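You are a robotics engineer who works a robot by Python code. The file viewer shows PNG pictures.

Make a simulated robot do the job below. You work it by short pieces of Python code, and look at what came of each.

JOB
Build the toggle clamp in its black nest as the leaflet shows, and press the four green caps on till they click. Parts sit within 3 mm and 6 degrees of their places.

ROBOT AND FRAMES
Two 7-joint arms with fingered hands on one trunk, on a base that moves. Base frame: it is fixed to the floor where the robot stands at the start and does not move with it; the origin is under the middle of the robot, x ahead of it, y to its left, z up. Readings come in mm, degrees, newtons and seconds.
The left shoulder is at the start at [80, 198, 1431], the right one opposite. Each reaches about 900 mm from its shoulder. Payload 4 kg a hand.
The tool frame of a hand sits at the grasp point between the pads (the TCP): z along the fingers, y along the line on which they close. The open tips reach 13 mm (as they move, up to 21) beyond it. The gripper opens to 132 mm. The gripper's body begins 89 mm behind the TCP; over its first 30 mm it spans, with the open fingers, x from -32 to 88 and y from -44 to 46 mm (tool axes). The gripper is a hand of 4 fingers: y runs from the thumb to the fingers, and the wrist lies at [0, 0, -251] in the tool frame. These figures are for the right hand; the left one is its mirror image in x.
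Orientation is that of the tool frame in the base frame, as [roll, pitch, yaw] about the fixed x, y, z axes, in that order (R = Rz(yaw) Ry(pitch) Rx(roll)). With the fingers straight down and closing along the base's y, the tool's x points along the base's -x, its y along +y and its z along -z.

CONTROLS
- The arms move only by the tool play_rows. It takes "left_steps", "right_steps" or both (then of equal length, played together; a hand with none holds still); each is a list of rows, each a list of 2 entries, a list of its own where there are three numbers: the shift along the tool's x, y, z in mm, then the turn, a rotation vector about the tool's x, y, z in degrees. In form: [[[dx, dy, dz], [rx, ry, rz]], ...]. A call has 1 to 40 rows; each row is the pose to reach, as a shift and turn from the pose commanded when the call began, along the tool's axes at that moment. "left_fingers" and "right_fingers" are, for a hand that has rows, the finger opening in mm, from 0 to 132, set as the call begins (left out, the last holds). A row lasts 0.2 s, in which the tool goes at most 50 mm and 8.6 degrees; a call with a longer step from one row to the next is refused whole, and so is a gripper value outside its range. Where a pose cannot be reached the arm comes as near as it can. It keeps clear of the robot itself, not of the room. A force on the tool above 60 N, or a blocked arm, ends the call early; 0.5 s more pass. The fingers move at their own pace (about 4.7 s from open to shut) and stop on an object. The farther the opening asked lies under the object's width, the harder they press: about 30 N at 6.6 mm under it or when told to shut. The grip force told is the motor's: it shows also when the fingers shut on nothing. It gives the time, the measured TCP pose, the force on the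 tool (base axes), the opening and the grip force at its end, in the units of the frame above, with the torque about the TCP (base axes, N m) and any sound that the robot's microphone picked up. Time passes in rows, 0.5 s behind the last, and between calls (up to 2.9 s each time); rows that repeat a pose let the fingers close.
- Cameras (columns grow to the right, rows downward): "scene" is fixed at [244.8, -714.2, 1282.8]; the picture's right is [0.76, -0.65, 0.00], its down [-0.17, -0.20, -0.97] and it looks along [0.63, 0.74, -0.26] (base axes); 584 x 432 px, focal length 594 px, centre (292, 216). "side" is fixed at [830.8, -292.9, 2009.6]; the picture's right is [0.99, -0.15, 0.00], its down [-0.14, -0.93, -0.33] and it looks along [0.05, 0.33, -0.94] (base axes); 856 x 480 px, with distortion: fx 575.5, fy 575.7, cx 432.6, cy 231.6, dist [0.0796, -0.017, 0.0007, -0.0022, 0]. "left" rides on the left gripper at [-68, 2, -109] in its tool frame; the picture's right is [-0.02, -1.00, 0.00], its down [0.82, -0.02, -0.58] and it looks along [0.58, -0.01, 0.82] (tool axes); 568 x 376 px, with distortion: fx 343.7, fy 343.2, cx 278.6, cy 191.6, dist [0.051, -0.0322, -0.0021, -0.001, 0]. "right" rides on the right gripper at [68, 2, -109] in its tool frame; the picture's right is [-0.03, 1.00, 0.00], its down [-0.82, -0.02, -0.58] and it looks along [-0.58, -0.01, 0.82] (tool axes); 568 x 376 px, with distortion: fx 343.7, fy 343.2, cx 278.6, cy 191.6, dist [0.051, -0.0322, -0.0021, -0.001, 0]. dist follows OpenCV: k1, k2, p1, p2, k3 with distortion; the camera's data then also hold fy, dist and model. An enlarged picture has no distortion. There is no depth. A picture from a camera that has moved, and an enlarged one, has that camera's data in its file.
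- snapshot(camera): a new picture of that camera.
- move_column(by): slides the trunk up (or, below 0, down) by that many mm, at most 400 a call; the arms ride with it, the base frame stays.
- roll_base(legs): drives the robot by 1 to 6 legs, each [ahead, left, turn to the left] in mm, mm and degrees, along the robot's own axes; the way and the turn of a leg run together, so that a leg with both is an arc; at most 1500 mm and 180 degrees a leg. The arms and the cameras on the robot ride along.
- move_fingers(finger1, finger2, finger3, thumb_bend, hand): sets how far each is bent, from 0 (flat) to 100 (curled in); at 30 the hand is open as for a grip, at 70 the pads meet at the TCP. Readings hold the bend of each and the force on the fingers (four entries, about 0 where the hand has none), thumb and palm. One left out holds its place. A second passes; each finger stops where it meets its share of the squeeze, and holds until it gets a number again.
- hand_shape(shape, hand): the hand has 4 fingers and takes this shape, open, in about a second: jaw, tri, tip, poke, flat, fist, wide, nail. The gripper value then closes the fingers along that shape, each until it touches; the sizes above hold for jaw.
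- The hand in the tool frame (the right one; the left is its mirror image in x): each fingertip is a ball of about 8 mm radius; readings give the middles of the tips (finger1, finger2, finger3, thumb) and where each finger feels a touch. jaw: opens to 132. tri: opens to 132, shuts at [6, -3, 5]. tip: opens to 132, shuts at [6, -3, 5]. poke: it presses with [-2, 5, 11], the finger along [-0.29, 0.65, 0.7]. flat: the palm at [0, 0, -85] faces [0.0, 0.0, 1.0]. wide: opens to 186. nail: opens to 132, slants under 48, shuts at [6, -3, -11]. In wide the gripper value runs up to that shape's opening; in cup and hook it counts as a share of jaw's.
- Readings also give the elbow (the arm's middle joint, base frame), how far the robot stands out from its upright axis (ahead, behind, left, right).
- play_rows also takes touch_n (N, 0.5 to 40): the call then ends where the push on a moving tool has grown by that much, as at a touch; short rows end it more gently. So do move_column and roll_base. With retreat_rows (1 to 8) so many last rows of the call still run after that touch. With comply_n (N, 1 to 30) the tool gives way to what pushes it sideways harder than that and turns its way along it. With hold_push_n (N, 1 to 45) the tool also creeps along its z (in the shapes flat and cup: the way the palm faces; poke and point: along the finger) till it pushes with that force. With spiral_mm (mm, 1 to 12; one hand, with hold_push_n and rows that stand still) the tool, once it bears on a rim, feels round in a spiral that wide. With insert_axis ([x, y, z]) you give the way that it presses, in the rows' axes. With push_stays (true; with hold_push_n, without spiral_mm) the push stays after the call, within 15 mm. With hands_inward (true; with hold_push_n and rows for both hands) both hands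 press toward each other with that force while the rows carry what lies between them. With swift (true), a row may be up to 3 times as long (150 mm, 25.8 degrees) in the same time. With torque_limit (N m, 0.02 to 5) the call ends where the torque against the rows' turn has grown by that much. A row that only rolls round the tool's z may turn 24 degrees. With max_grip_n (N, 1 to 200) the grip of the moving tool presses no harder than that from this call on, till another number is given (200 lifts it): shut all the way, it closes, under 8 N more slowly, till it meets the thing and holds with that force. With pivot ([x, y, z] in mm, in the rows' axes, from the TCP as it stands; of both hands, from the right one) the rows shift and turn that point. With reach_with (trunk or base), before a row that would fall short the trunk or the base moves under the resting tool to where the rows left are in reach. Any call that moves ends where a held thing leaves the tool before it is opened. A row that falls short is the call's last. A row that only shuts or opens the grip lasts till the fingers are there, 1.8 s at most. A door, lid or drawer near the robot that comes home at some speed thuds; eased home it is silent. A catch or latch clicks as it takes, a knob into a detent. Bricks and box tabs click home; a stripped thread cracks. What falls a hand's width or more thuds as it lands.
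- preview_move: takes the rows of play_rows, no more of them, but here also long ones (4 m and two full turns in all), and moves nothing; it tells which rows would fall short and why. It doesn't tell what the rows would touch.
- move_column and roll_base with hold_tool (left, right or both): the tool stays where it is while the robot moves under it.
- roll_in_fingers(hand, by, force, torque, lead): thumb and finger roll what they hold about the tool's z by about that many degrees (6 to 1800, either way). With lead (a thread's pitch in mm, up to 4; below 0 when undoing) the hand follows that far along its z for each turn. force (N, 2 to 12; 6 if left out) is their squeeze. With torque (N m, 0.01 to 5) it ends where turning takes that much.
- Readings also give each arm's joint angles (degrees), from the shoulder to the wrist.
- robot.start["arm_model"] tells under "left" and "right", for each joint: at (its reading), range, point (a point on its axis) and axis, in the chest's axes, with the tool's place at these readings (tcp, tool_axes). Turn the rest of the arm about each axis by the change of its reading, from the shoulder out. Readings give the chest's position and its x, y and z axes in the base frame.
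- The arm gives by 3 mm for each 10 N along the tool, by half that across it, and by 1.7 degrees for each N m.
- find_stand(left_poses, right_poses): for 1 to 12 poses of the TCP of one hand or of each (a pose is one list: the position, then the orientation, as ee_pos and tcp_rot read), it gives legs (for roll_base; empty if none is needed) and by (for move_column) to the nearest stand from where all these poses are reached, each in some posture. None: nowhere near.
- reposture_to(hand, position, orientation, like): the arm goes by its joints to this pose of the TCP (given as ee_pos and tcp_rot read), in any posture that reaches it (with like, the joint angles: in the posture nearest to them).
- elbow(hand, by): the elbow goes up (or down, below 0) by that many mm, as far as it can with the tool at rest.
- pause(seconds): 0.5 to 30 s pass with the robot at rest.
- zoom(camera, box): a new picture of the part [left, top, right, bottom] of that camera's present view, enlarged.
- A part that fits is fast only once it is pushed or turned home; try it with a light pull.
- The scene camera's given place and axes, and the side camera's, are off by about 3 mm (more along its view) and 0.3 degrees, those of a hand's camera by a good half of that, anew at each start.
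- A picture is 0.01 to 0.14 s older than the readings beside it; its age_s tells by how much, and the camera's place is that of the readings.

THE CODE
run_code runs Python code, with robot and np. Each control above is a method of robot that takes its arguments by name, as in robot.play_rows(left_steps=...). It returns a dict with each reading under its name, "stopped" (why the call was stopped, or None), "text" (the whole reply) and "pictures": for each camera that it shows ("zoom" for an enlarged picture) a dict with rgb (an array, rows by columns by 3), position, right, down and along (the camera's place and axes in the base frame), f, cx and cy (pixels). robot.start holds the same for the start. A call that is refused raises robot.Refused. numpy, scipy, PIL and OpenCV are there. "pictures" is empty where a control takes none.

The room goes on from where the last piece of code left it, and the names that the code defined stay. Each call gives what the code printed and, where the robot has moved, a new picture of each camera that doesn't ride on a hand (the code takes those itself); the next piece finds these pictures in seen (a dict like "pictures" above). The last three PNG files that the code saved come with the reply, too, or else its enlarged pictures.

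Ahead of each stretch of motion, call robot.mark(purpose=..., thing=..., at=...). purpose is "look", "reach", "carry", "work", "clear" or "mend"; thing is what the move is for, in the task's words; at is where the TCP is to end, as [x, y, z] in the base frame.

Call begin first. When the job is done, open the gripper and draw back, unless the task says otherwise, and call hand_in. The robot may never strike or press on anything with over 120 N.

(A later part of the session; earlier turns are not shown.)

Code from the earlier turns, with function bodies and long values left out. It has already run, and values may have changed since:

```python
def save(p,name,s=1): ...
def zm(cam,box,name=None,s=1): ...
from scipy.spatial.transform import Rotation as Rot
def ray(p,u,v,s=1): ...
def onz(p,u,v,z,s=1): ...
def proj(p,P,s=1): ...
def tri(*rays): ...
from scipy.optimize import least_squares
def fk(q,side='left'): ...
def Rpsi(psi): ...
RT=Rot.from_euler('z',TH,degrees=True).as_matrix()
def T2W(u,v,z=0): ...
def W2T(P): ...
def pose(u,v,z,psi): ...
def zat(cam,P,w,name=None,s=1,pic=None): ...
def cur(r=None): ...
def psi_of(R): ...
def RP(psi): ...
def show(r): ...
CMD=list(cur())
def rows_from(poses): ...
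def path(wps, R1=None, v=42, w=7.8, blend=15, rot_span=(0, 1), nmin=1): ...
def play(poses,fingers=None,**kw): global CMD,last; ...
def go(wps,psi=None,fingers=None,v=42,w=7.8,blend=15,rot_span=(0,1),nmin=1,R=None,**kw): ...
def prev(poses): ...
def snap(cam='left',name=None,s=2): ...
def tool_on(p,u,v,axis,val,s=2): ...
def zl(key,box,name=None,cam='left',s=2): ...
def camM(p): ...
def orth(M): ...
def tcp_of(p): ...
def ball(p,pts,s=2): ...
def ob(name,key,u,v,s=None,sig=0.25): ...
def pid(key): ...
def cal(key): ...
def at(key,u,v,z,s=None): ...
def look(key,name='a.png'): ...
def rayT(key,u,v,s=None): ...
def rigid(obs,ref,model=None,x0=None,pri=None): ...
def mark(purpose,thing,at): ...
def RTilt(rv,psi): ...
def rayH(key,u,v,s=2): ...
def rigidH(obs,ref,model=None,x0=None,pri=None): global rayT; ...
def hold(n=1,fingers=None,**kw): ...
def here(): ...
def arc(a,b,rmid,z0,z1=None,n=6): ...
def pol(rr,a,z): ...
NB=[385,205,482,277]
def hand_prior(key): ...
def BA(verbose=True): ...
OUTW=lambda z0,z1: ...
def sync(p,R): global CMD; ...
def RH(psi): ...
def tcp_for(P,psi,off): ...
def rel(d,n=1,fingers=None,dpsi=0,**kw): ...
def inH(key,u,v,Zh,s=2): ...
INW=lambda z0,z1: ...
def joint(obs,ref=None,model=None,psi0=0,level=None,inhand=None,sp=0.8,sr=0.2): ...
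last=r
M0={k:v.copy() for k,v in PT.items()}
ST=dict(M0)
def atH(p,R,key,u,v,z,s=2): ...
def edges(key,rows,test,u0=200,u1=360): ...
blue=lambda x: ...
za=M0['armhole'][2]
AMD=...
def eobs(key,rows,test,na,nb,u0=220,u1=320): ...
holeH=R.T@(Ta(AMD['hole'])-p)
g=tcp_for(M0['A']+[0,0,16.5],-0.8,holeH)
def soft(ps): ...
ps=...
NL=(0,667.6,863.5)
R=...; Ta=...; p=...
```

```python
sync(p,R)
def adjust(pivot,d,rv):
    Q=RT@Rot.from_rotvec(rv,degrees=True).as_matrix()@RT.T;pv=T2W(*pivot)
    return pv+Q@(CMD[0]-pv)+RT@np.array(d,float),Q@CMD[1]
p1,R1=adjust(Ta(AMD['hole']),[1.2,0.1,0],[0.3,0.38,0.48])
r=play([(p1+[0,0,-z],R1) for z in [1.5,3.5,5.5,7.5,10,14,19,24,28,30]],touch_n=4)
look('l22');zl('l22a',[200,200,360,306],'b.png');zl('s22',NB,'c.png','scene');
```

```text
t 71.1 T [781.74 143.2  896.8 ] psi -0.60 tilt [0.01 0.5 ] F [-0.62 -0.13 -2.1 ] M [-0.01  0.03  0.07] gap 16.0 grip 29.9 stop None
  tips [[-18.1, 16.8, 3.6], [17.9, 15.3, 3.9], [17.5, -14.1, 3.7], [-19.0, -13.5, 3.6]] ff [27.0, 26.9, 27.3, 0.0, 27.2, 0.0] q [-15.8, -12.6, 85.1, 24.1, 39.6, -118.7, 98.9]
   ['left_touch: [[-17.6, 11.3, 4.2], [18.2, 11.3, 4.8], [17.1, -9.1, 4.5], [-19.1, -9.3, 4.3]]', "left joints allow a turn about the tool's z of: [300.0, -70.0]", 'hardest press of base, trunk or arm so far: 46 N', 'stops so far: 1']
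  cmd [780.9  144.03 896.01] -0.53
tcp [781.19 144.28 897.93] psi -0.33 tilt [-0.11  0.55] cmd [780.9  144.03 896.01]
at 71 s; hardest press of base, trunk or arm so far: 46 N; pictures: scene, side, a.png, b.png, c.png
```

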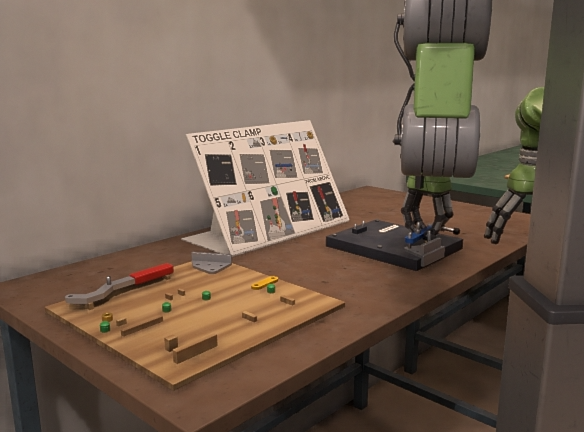

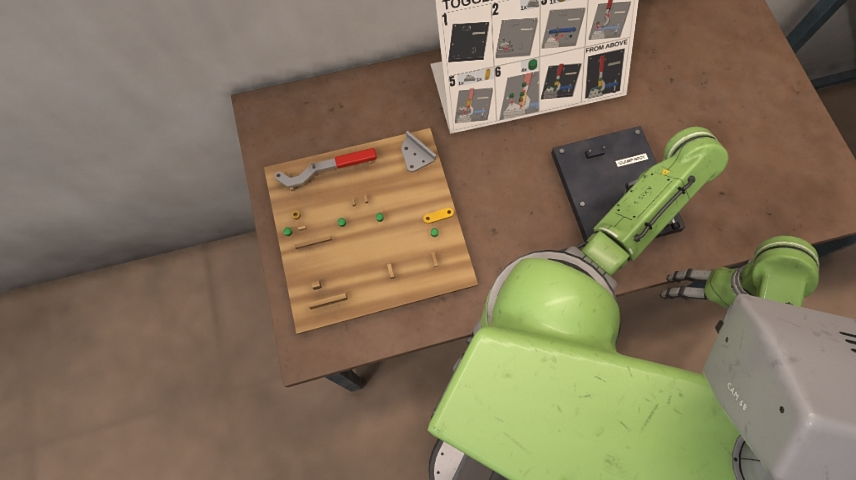

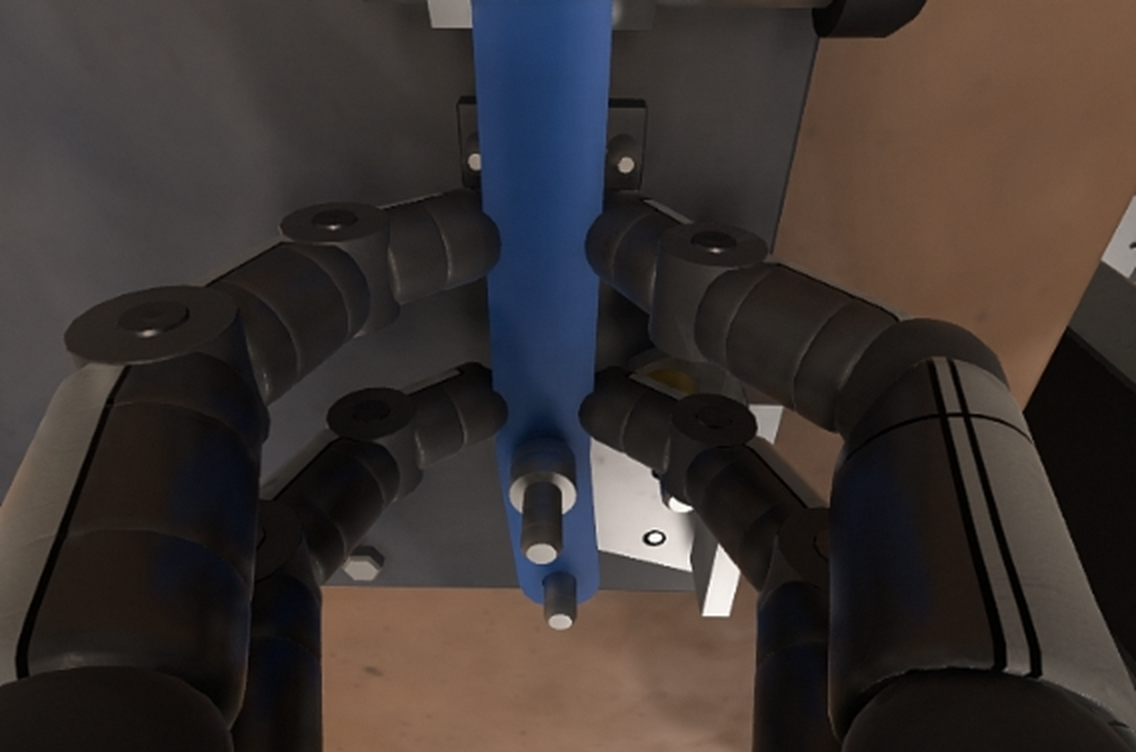

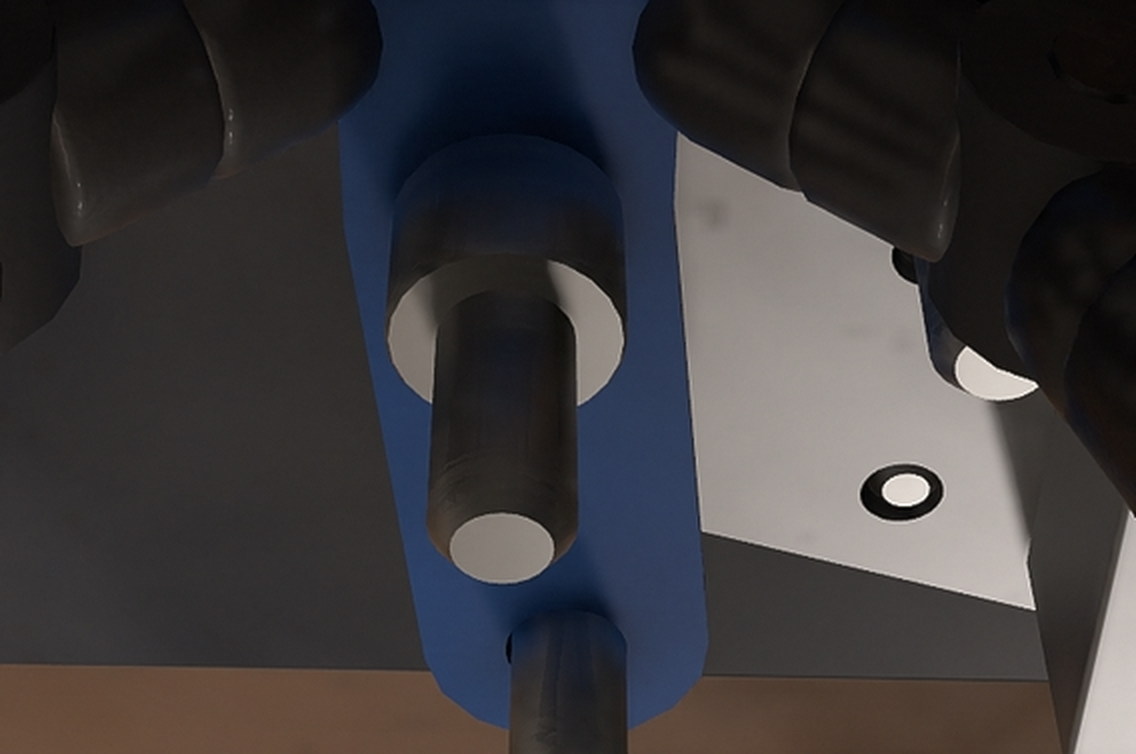

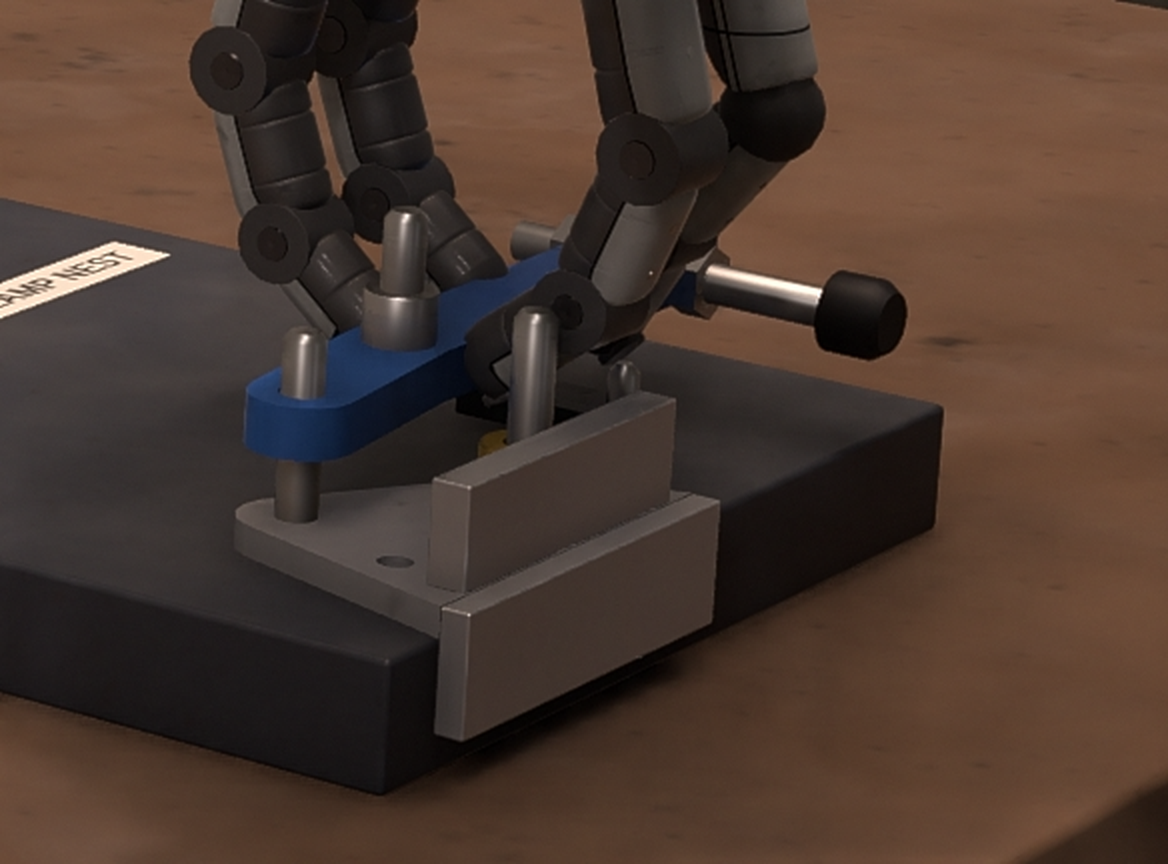

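```python
Ta,p,R=joint([('P','hole','l22a',565,647),('P','pin','l22a',502,548),('P','pin','s22',406,210),('P','pad','s22',893,317),('S','np1','l22a',905,490),('S','na2','l22',626,164),('S','na1','l22',475,161),('S','boltL','l22',362,569),('L',NL,'l22a',10,663),('L',NL,'l22a',1030,681)]+eobs('l22',[25,60,160],blue,'eb','ef'),AMD['hole'],AMD)
print(ST['A']-Ta(AMD['hole']),Ta([334,168.82,za]),atH(p,R,'l22',560,621,905.5),atH(p,R,'l22a',1002,370,905.5))
e=145.0-Ta([334,168.82,za])[1];dz=Ta(AMD['hole'])[2]-879.7
sync(p,R)
p1,R1=adjust(Ta(AMD['hole']),[0.1,-0.15,0],[0,0,np.degrees((e+0.15)/100)])
r=play([(p1+[0,0,-z*dz],R1) for z in [.1,.25,.42,.6,.76,.9,1.0]],touch_n=5)
look('l23');zl('s23',NB,'c.png','scene');
```

```text
hand [781.62 144.45 897.21] d [ 0.16  0.71 -0.16  0.08 -0.09 -0.1 ] cmd [780.9  144.03 896.01] res/sig [0.3, 0.6, 1.3, 3.2, 1.7, 2.1, 1.5, 2.2, 1.2, 1.2, 0.9, 0.5, 0.8, 0.6, 0.6, 0.3]
part [708.99 141.43 893.9 ] rot [-0.03  0.12  0.12] in hand [-72.6   -3.77  -3.23] [-0.63  0.15  0.68]
[-0.57 -0.35 11.64] [809.22 145.43 893.69] [709.55 141.22 905.5 ] [748.45 116.9  905.5 ]
t 73.3 T [780.13 143.18 886.3 ] psi -0.60 tilt [0.1 0.4] F [-1.44  0.57 -0.8 ] M [ 0.01 -0.04 -0.02] gap 16.1 grip 29.8 stop stopped in row 7 (left hand): the force on the tool changed by as much as was asked; the commanded pose now lies on the row's line, as far along as the tool got
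  tips [[-18.1, 16.8, 3.6], [17.9, 15.3, 3.9], [17.5, -14.1, 3.7], [-19.0, -13.5, 3.6]] ff [27.6, 27.5, 27.1, 0.1, 30.6, 0.1] q [-15.8, -12.6, 83.5, 24.5, 38.6, -116.7, 97.8]
   ['left_touch: [[-18.5, 11.9, 3.6], [18.3, 11.7, 3.4], [18.7, -9.4, 3.5], [-19.1, -9.2, 4.4]]', "left joints allow a turn about the tool's z of: [290.0, -80.0]", 'hardest press of base, trunk or arm so far: 46 N', 'stops so far: 1', "stopped in row 7 (left hand): the force on the tool changed by as much as was asked; the commanded pose now lies on the row's line, as far along as the tool got"]
  cmd [780.13 143.18 886.3 ] -0.60
tcp [781.54 144.42 884.41] psi -0.34 tilt [0.16 0.45] cmd [780.13 143.18 886.3 ]
at 73 s; hardest press of base, trunk or arm so far: 46 N; pictures: scene, side, a.png, c.png
```

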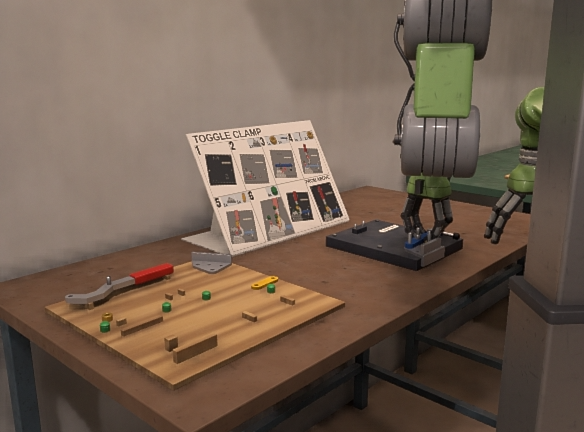

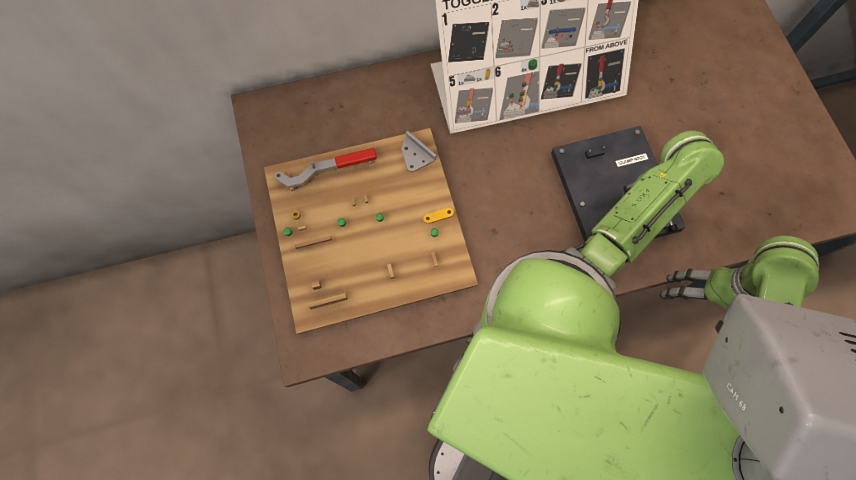

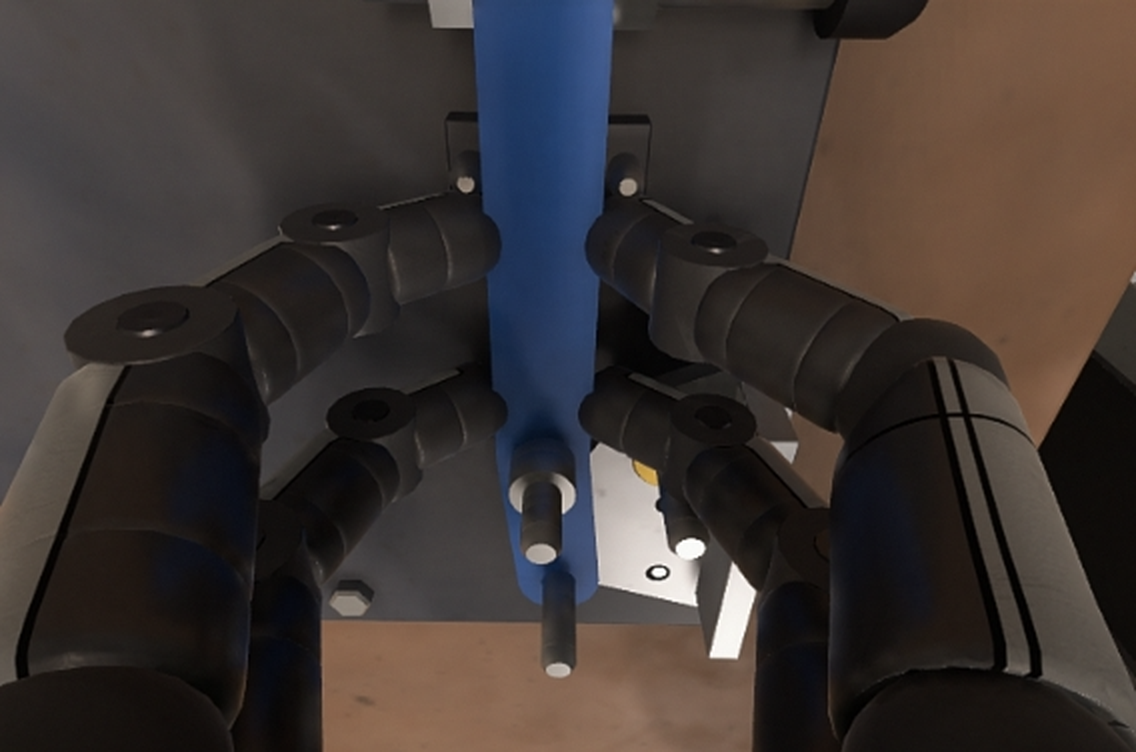

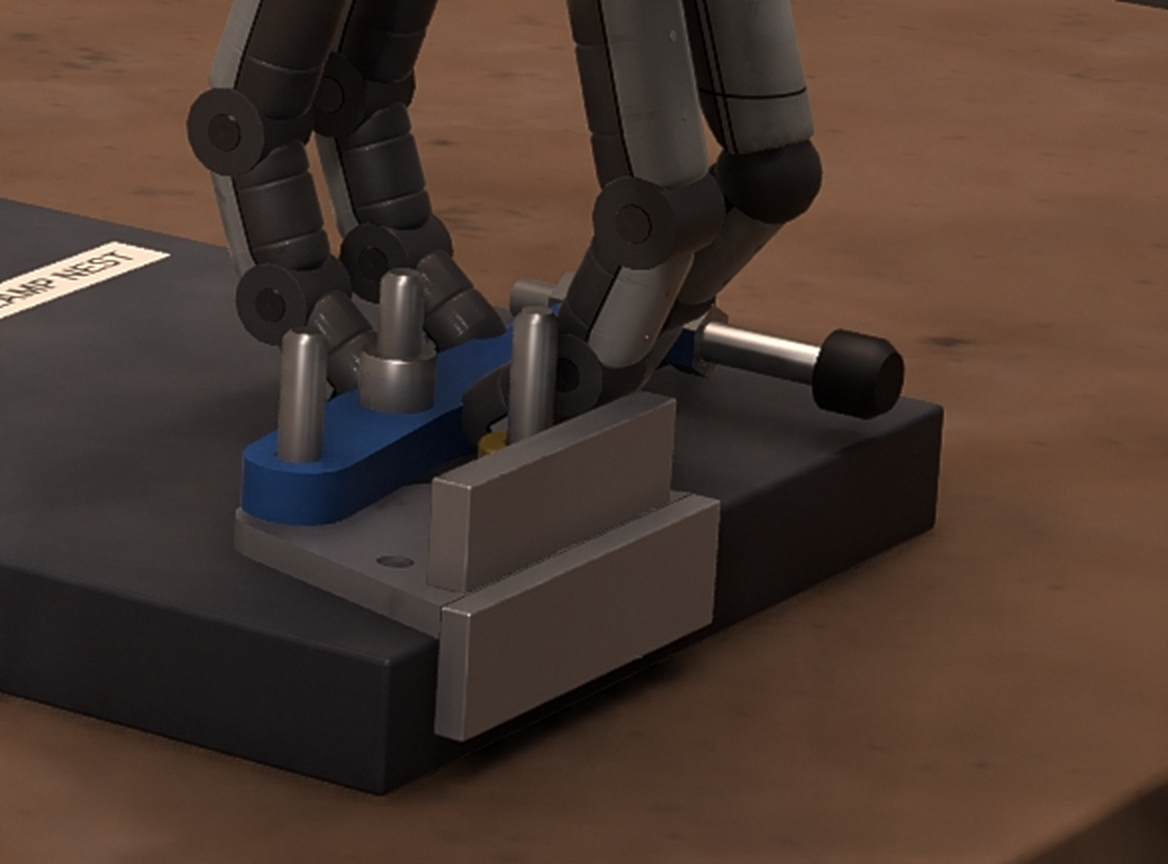

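```python
sync(*hand_prior('l23'))
mark('clear','blue clamp arm',(778,152,935))
r=rel([0.2,0.3,2],1,24)
h=here();r=go([h+[0.3,0.5,34],h+[-2,8,48]],v=16,blend=4)
look('l24');zl('s24',NB,'c.png','scene');
```

```text
t 74.0 T [781.31 143.85 887.7 ] psi -0.60 tilt [0.11 0.5 ] F [-0.93 -0.19 -0.8 ] M [ 0.02 -0.01  0.  ] gap 18.7 grip 0.1 stop None
  tips [[-18.4, 17.7, 4.4], [17.7, 17.8, 4.6], [18.6, -17.1, 5.1], [-17.6, -16.2, 4.9]] ff [0.6, 0.5, 0.8, 0.1, 1.2, 0.0] q [-15.8, -12.5, 83.7, 24.4, 38.7, -116.9, 97.9]
   ['left_touch: [[-19.4, 11.5, 6.8], [18.5, 10.3, 4.9], [20.6, -13.3, 4.4], [-20.1, -11.3, 6.3]]', "left joints allow a turn about the tool's z of: [290.0, -80.0]", 'hardest press of base, trunk or arm so far: 46 N', 'stops so far: 1']
  cmd [781.03 144.1  887.36] -0.47
t 75.3 T [779.45 153.03 934.9 ] psi -0.60 tilt [0.11 0.5 ] F [-0.51 -0.04  0.  ] M [-0.01 -0.02  0.  ] gap 23.6 grip 0.0 stop None
  tips [[-17.8, 19.9, 6.0], [18.2, 20.1, 5.3], [18.4, -19.3, 4.6], [-18.3, -20.0, 5.4]] ff [0.0, 0.0, 0.0, 0.1, 0.0, 0.1] q [-14.8, -11.7, 90.5, 21.6, 43.0, -124.4, 101.2]
   ["left joints allow a turn about the tool's z of: [300.0, -70.0]", 'hardest press of base, trunk or arm so far: 46 N', 'stops so far: 1']
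  cmd [779.03 152.1  935.36] -0.47
tcp [780.7  153.25 935.26] psi -0.41 tilt [0.2  0.54] cmd [779.03 152.1  935.36]
at 75 s; hardest press of base, trunk or arm so far: 46 N; pictures: scene, side, a.png, c.png
```

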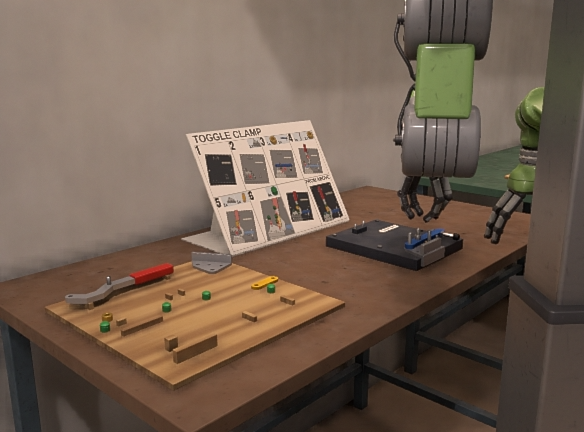

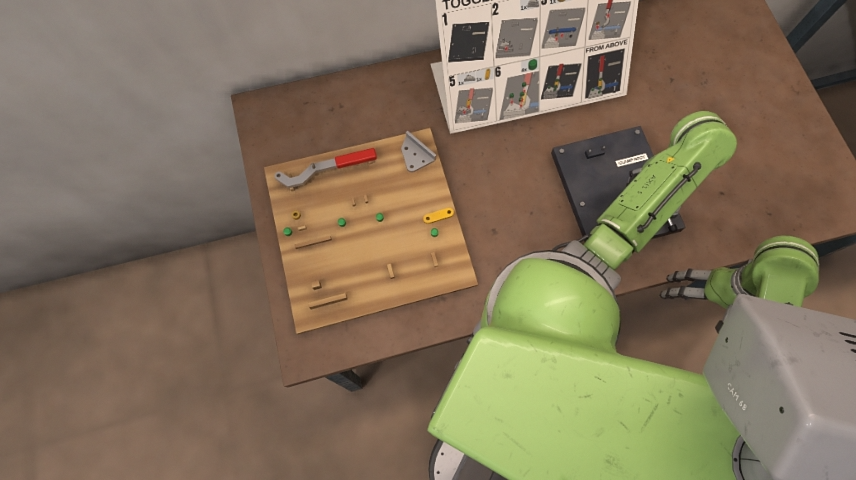

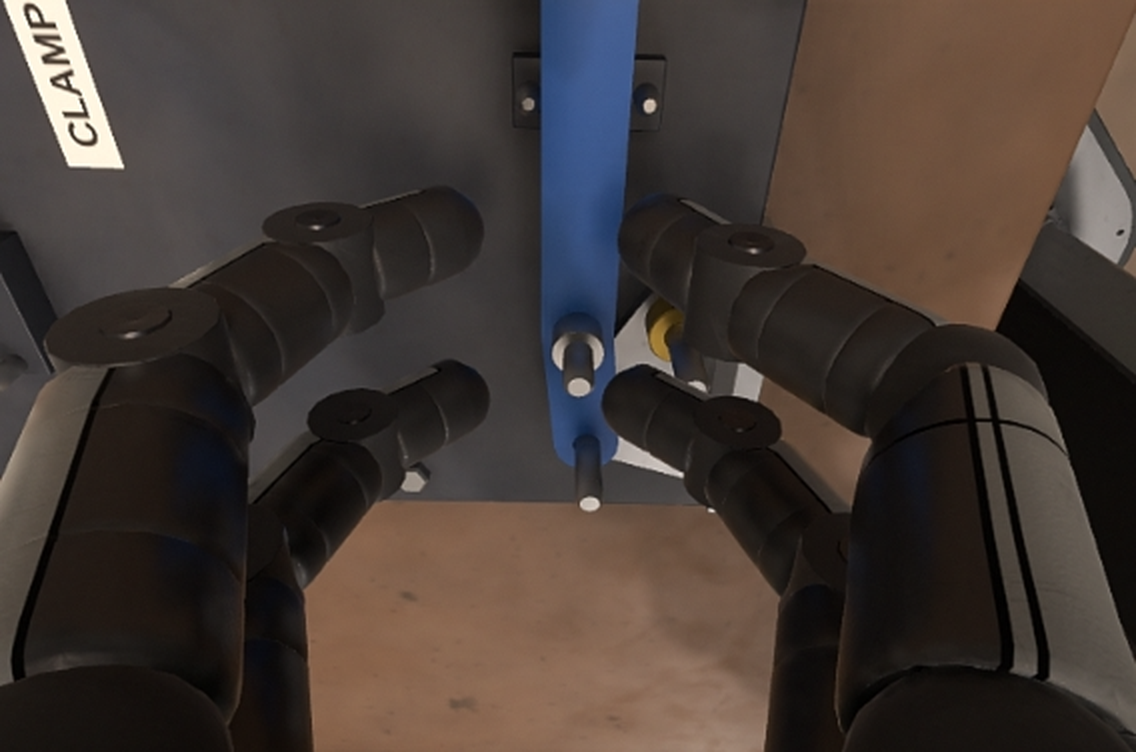

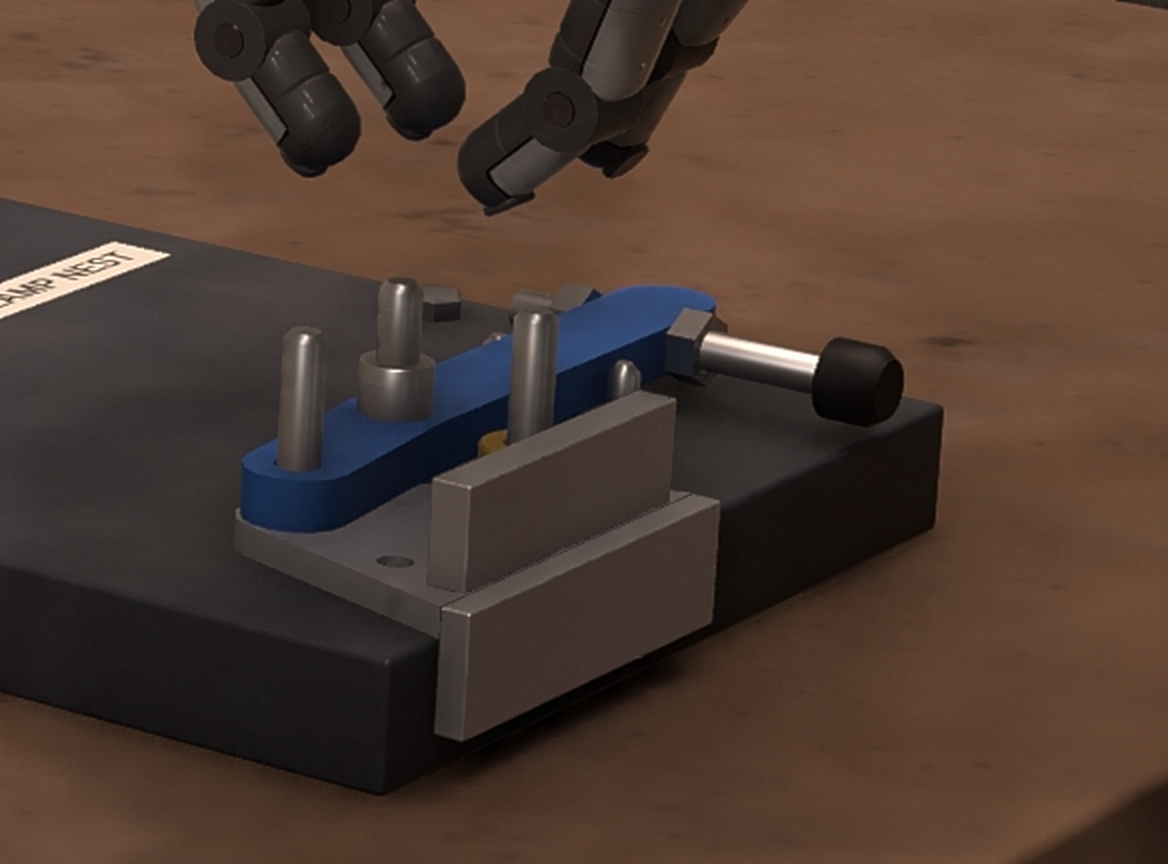

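```python
p,R=joint([('S','na1','l24',528,103.5),('S','na2','l24',650,105),('S','lab_fl','l24',125,169),('S','lab_bl','l24',69,167),('L',NL,'l24',400,500),('L',NL,'l24',700,505),('S','A','l24',589.5,503.5)])
def tri2(p,R,lk,luv,sk,suv):
    c,d=rayH(lk,*luv);return tri((p+R@c,R@d),rayT(sk,*suv))
print('C',tri2(p,R,'l24',(579,386),'s24',(400,281)),'A',tri2(p,R,'l24',(589.5,503.5),'s24',(304,330)))
print(M0['hhole'],M0['hpin'])
for uv in [(417,375),(281,407),(529,266),(697,158),(713,222),(515,200),(382,314),(300,333)]: print(uv,at('t_hand',*uv,M0['hhole'][2]))
sync(p,R)
ps=soft(path([pol(440,42,938),pol(440,56,935),pol(465,80,928),(185,428,920),(172.7,432.2,900)],RP(-179.9),blend=12,rot_span=(0.0,0.96),w=8.3));print(len(ps))
prev(ps+[(T2W(172.7,432.2,872),RP(-181)),(T2W(172.7,432.2,920),RP(-180)),(T2W(*pol(450,75,935)),RP(-135)),(T2W(748.7,217,930),RP(-90)),(T2W(748.7,217,892),RP(-90))])
```

```text
hand [780.15 152.75 935.29] d [ 0.07 -0.39  0.21 -0.07 -0.17  0.14] cmd [779.03 152.1  935.36] res/sig [0.5, 0.9, 0.0, 0.1, 0.6, 0.3, 2.0]
C (array([748.96, 145.7 , 905.3 ]), 0.276376325754127) A (array([708.97, 141.43, 905.56]), 0.21554875684354288)
[ 72.5  432.86 871.04] [148.51 432.85 885.75]
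(417, 375) [119.94 402.56 871.04]
(281, 407) [ 87.01 402.84 871.04]
(529, 266) [151.47 423.77 871.04]
(697, 158) [196.58 441.48 871.04]
(713, 222) [196.75 423.64 871.04]
(515, 200) [151.67 441.96 871.04]
(382, 314) [114.87 420.53 871.04]
(300, 333) [ 94.93 420.76 871.04]
26
left hand would fall short: row 27, 28 (row 27: joint 4, 7 at its end (1 is at the shoulder); short by 1.0 mm and 14.0 degrees; another posture of the arm reaches the last pose; with reach_with the robot looks for a place from which the rows are in reach)
left fingertips at the last pose, as now bent (base frame): [[1301.0, 127.0, 886.0], [1296.0, 163.0, 887.0], [1258.0, 158.0, 888.0], [1261.0, 122.0, 887.0]]
at 75 s; hardest press of base, trunk or arm so far: 46 N; pictures: scene, side
```

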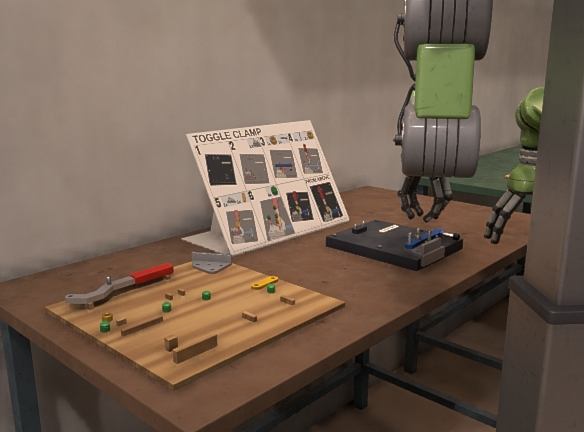

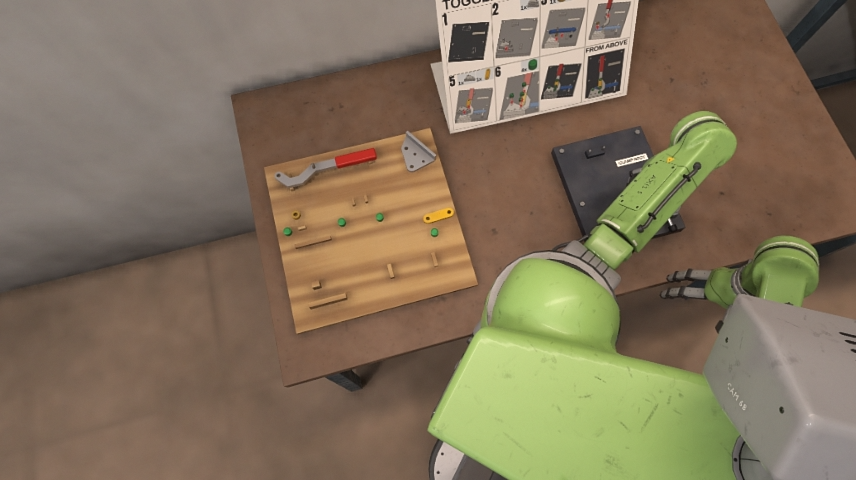

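```python
ps=soft(path([pol(440,42,938),pol(440,56,935),pol(465,80,928),(185,428,920),(172.9,432.7,900)],RP(0),blend=12,rot_span=(0.0,0.96),w=8.3));print(len(ps))
for psi in [90,80,72]:
    prev(ps+[(T2W(172.7,432.2,872),RP(0)),(T2W(172.7,432.2,920),RP(0)),(T2W(*pol(470,75,935)),RP(45)),(T2W(748.7,217,925),RP(psi)),(T2W(748.7,217,892),RP(psi))])
def ik(u,v,z,psi,chest_z,pitch,q=None):
    C=np.array(last['chest axes']).T;c=np.array(last['chest position'],float);c[2]=chest_z
    P=C.T@(T2W(u,v,z)-c);Rr=C.T@RP(psi)
    def f(q):
        a,b,_=fk(q);return np.r_[(a-P)/10,Rot.from_matrix(b@Rr.T).as_rotvec(degrees=True),q[1]+q[2]+q[3]-90-pitch]
    s=least_squares(f,q if q is not None else [0,0,70,30,35,-110,160]);return np.round(s.x,0),round(s.cost,2)
for cz in [1351,1391,1431]:
    for pt in [0,-5,-10,-15]: print(cz,pt,ik(748.7,217,925,90,cz,pt))
```

```text
21
left hand would fall short: row 25 (row 25: joint 3, 4, 7 at its end (1 is at the shoulder); short by 13.0 mm and 2.0 degrees; another posture of the arm reaches the last pose; with reach_with the robot looks for a place from which the rows are in reach)
left fingertips at the last pose, as now bent (base frame): [[1257.0, 158.0, 887.0], [1261.0, 122.0, 887.0], [1300.0, 127.0, 887.0], [1296.0, 163.0, 887.0]]
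every row is in reach
left fingertips at the last pose, as now bent (base frame): [[1260.0, 162.0, 887.0], [1258.0, 126.0, 887.0], [1296.0, 123.0, 887.0], [1300.0, 159.0, 887.0]]
every row is in reach
left fingertips at the last pose, as now bent (base frame): [[1263.0, 164.0, 886.0], [1255.0, 129.0, 887.0], [1294.0, 121.0, 887.0], [1302.0, 156.0, 887.0]]
1351 0 (array([  -6.,   -5.,   92.,    2.,   35., -109.,  174.]), np.float64(0.0))
1351 -5 (array([  -6.,   -1.,   98.,  -12.,   32., -103.,  171.]), np.float64(0.0))
1351 -10 (array([ -6.,   5., 101., -26.,  29., -96., 168.]), np.float64(0.0))
1351 -15 (array([ -6.,  13., 102., -40.,  26., -89., 165.]), np.float64(0.0))
1391 0 (array([  -6.,   -6.,   80.,   16.,   35., -109.,  174.]), np.float64(0.0))
1391 -5 (array([  -6.,   -4.,   87.,    2.,   32., -103.,  171.]), np.float64(0.0))
1391 -10 (array([ -6.,  -0.,  92., -12.,  29., -96., 168.]), np.float64(0.0))
1391 -15 (array([ -6.,   6.,  95., -26.,  26., -89., 165.]), np.float64(0.0))
1431 0 (array([  -6.,   -3.,   64.,   29.,   35., -109.,  174.]), np.float64(0.0))
1431 -5 (array([  -6.,   -4.,   73.,   15.,   32., -103.,  171.]), np.float64(0.0))
1431 -10 (array([ -6.,  -2.,  80.,   1.,  29., -96., 168.]), np.float64(0.0))
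1431 -15 (array([ -6.,   2.,  85., -12.,  26., -89., 165.]), np.float64(0.0))
at 75 s; hardest press of base, trunk or arm so far: 46 N; pictures: scene, side
```

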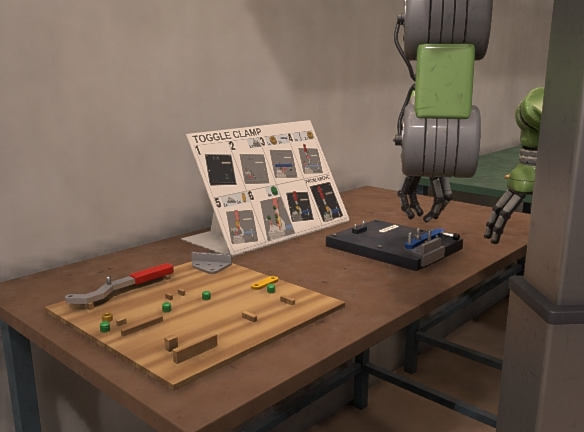

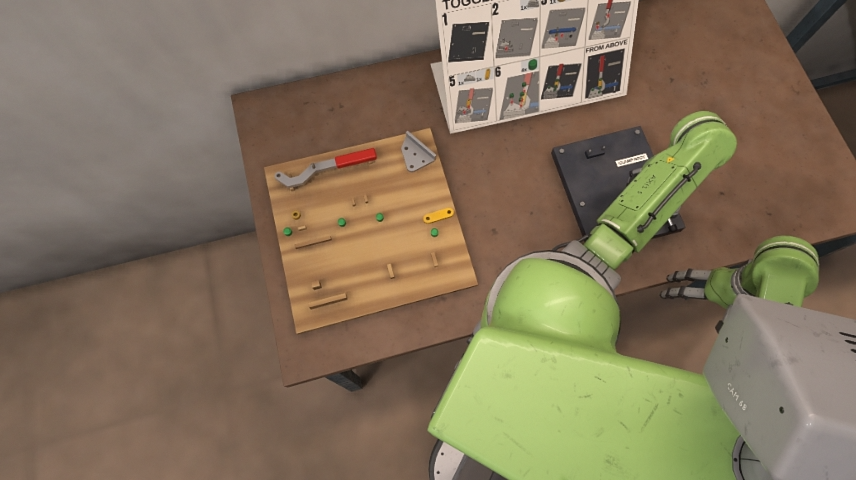

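```python
def rows_from(poses):
    p0,R0=CMD;out=[];pv=np.zeros(3)
    for p,R in poses:
        rv=Rot.from_matrix(R0.T@R).as_rotvec(degrees=True);a=np.linalg.norm(rv)
        if a>1:
            alt=rv/a*(a-360)
            if np.linalg.norm(alt-pv)<np.linalg.norm(rv-pv): rv=alt
        pv=rv;out.append([[float(x) for x in R0.T@(p-p0)],[float(x) for x in rv]])
    return out
ps=soft(path([pol(440,42,938),pol(440,56,935),pol(465,80,928),(185,428,920),(172.9,432.7,900)],RP(-180),blend=12,rot_span=(0.0,0.96),w=8.3));print(len(ps),rows_from(ps)[-1])
prev(ps+[(T2W(172.7,432.2,872),RP(-182)),(T2W(172.7,432.2,920),RP(-180)),(T2W(*pol(450,75,935)),RP(-135)),(T2W(748.7,217,930),RP(-90)),(T2W(748.7,217,892),RP(-90))])
```

```text
26 [[609.2256250751541, 275.7671391936707, 34.122965797418026], [0.49583879287680493, -0.7091267553419528, 179.62990574659983]]
every row is in reach
left fingertips at the last pose, as now bent (base frame): [[1301.0, 127.0, 886.0], [1296.0, 163.0, 887.0], [1258.0, 158.0, 888.0], [1261.0, 122.0, 887.0]]
at 75 s; hardest press of base, trunk or arm so far: 46 N; pictures: scene, side
```

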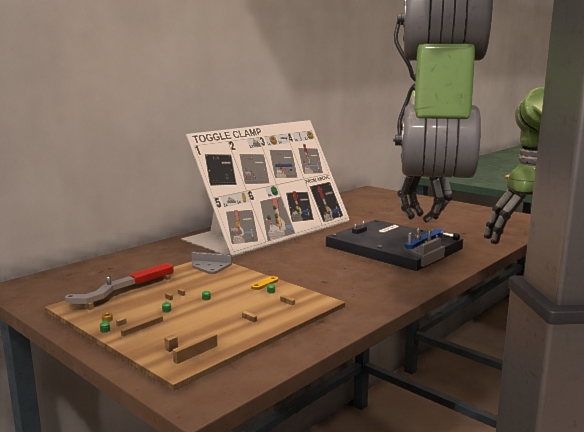

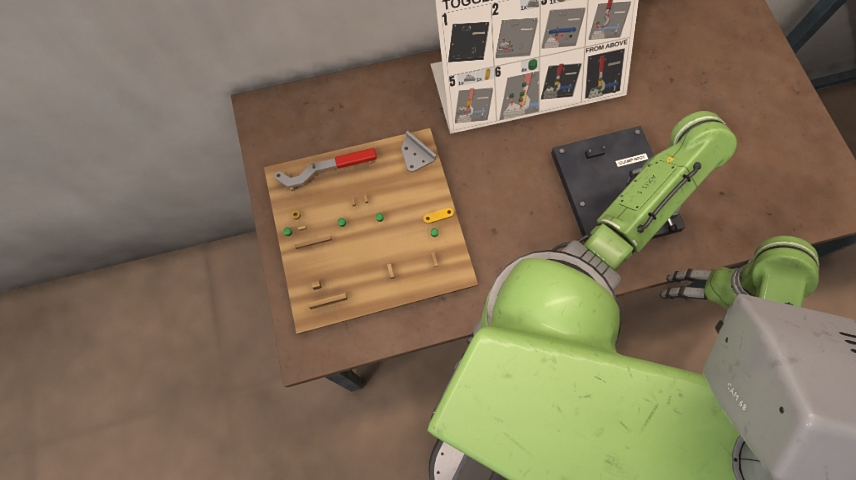

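```python
ST['C']=np.array([748.6,145.3,905.3])
mark('reach','handle with the red grip',(173,432.7,872.5))
r=play(ps,32);look('l25');zl('s25',[60,235,180,325],'b.png','scene');zl('t25',[550,180,692,260],'c.png','side',1.5);
```

```text
t 81.6 T [171.15 433.4  904.6 ] psi -180.20 tilt [-0.2  0.1] F [ 0.23  0.28 -1.1 ] M [-0.02 -0.01  0.  ] gap 31.7 grip 0.1 stop None
  tips [[-18.3, 23.1, 5.0], [17.5, 24.1, 5.5], [17.9, -24.0, 6.4], [-18.4, -24.1, 4.9]] ff [0.0, 0.0, 0.1, 0.1, 0.0, 0.0] q [67.2, 36.3, 18.9, 47.0, 45.4, -127.8, -158.5]
   ["left joints allow a turn about the tool's z of: [10.0, -340.0]", 'hardest press of base, trunk or arm so far: 46 N', 'stops so far: 1']
  cmd [172.9 432.7 900. ] -180.00
tcp [172.32 433.71 905.32] psi -180.24 tilt [-0.16 -0.01] cmd [172.9 432.7 900. ]
at 82 s; hardest press of base, trunk or arm so far: 46 N; pictures: scene, side, a.png, b.png, c.png
```

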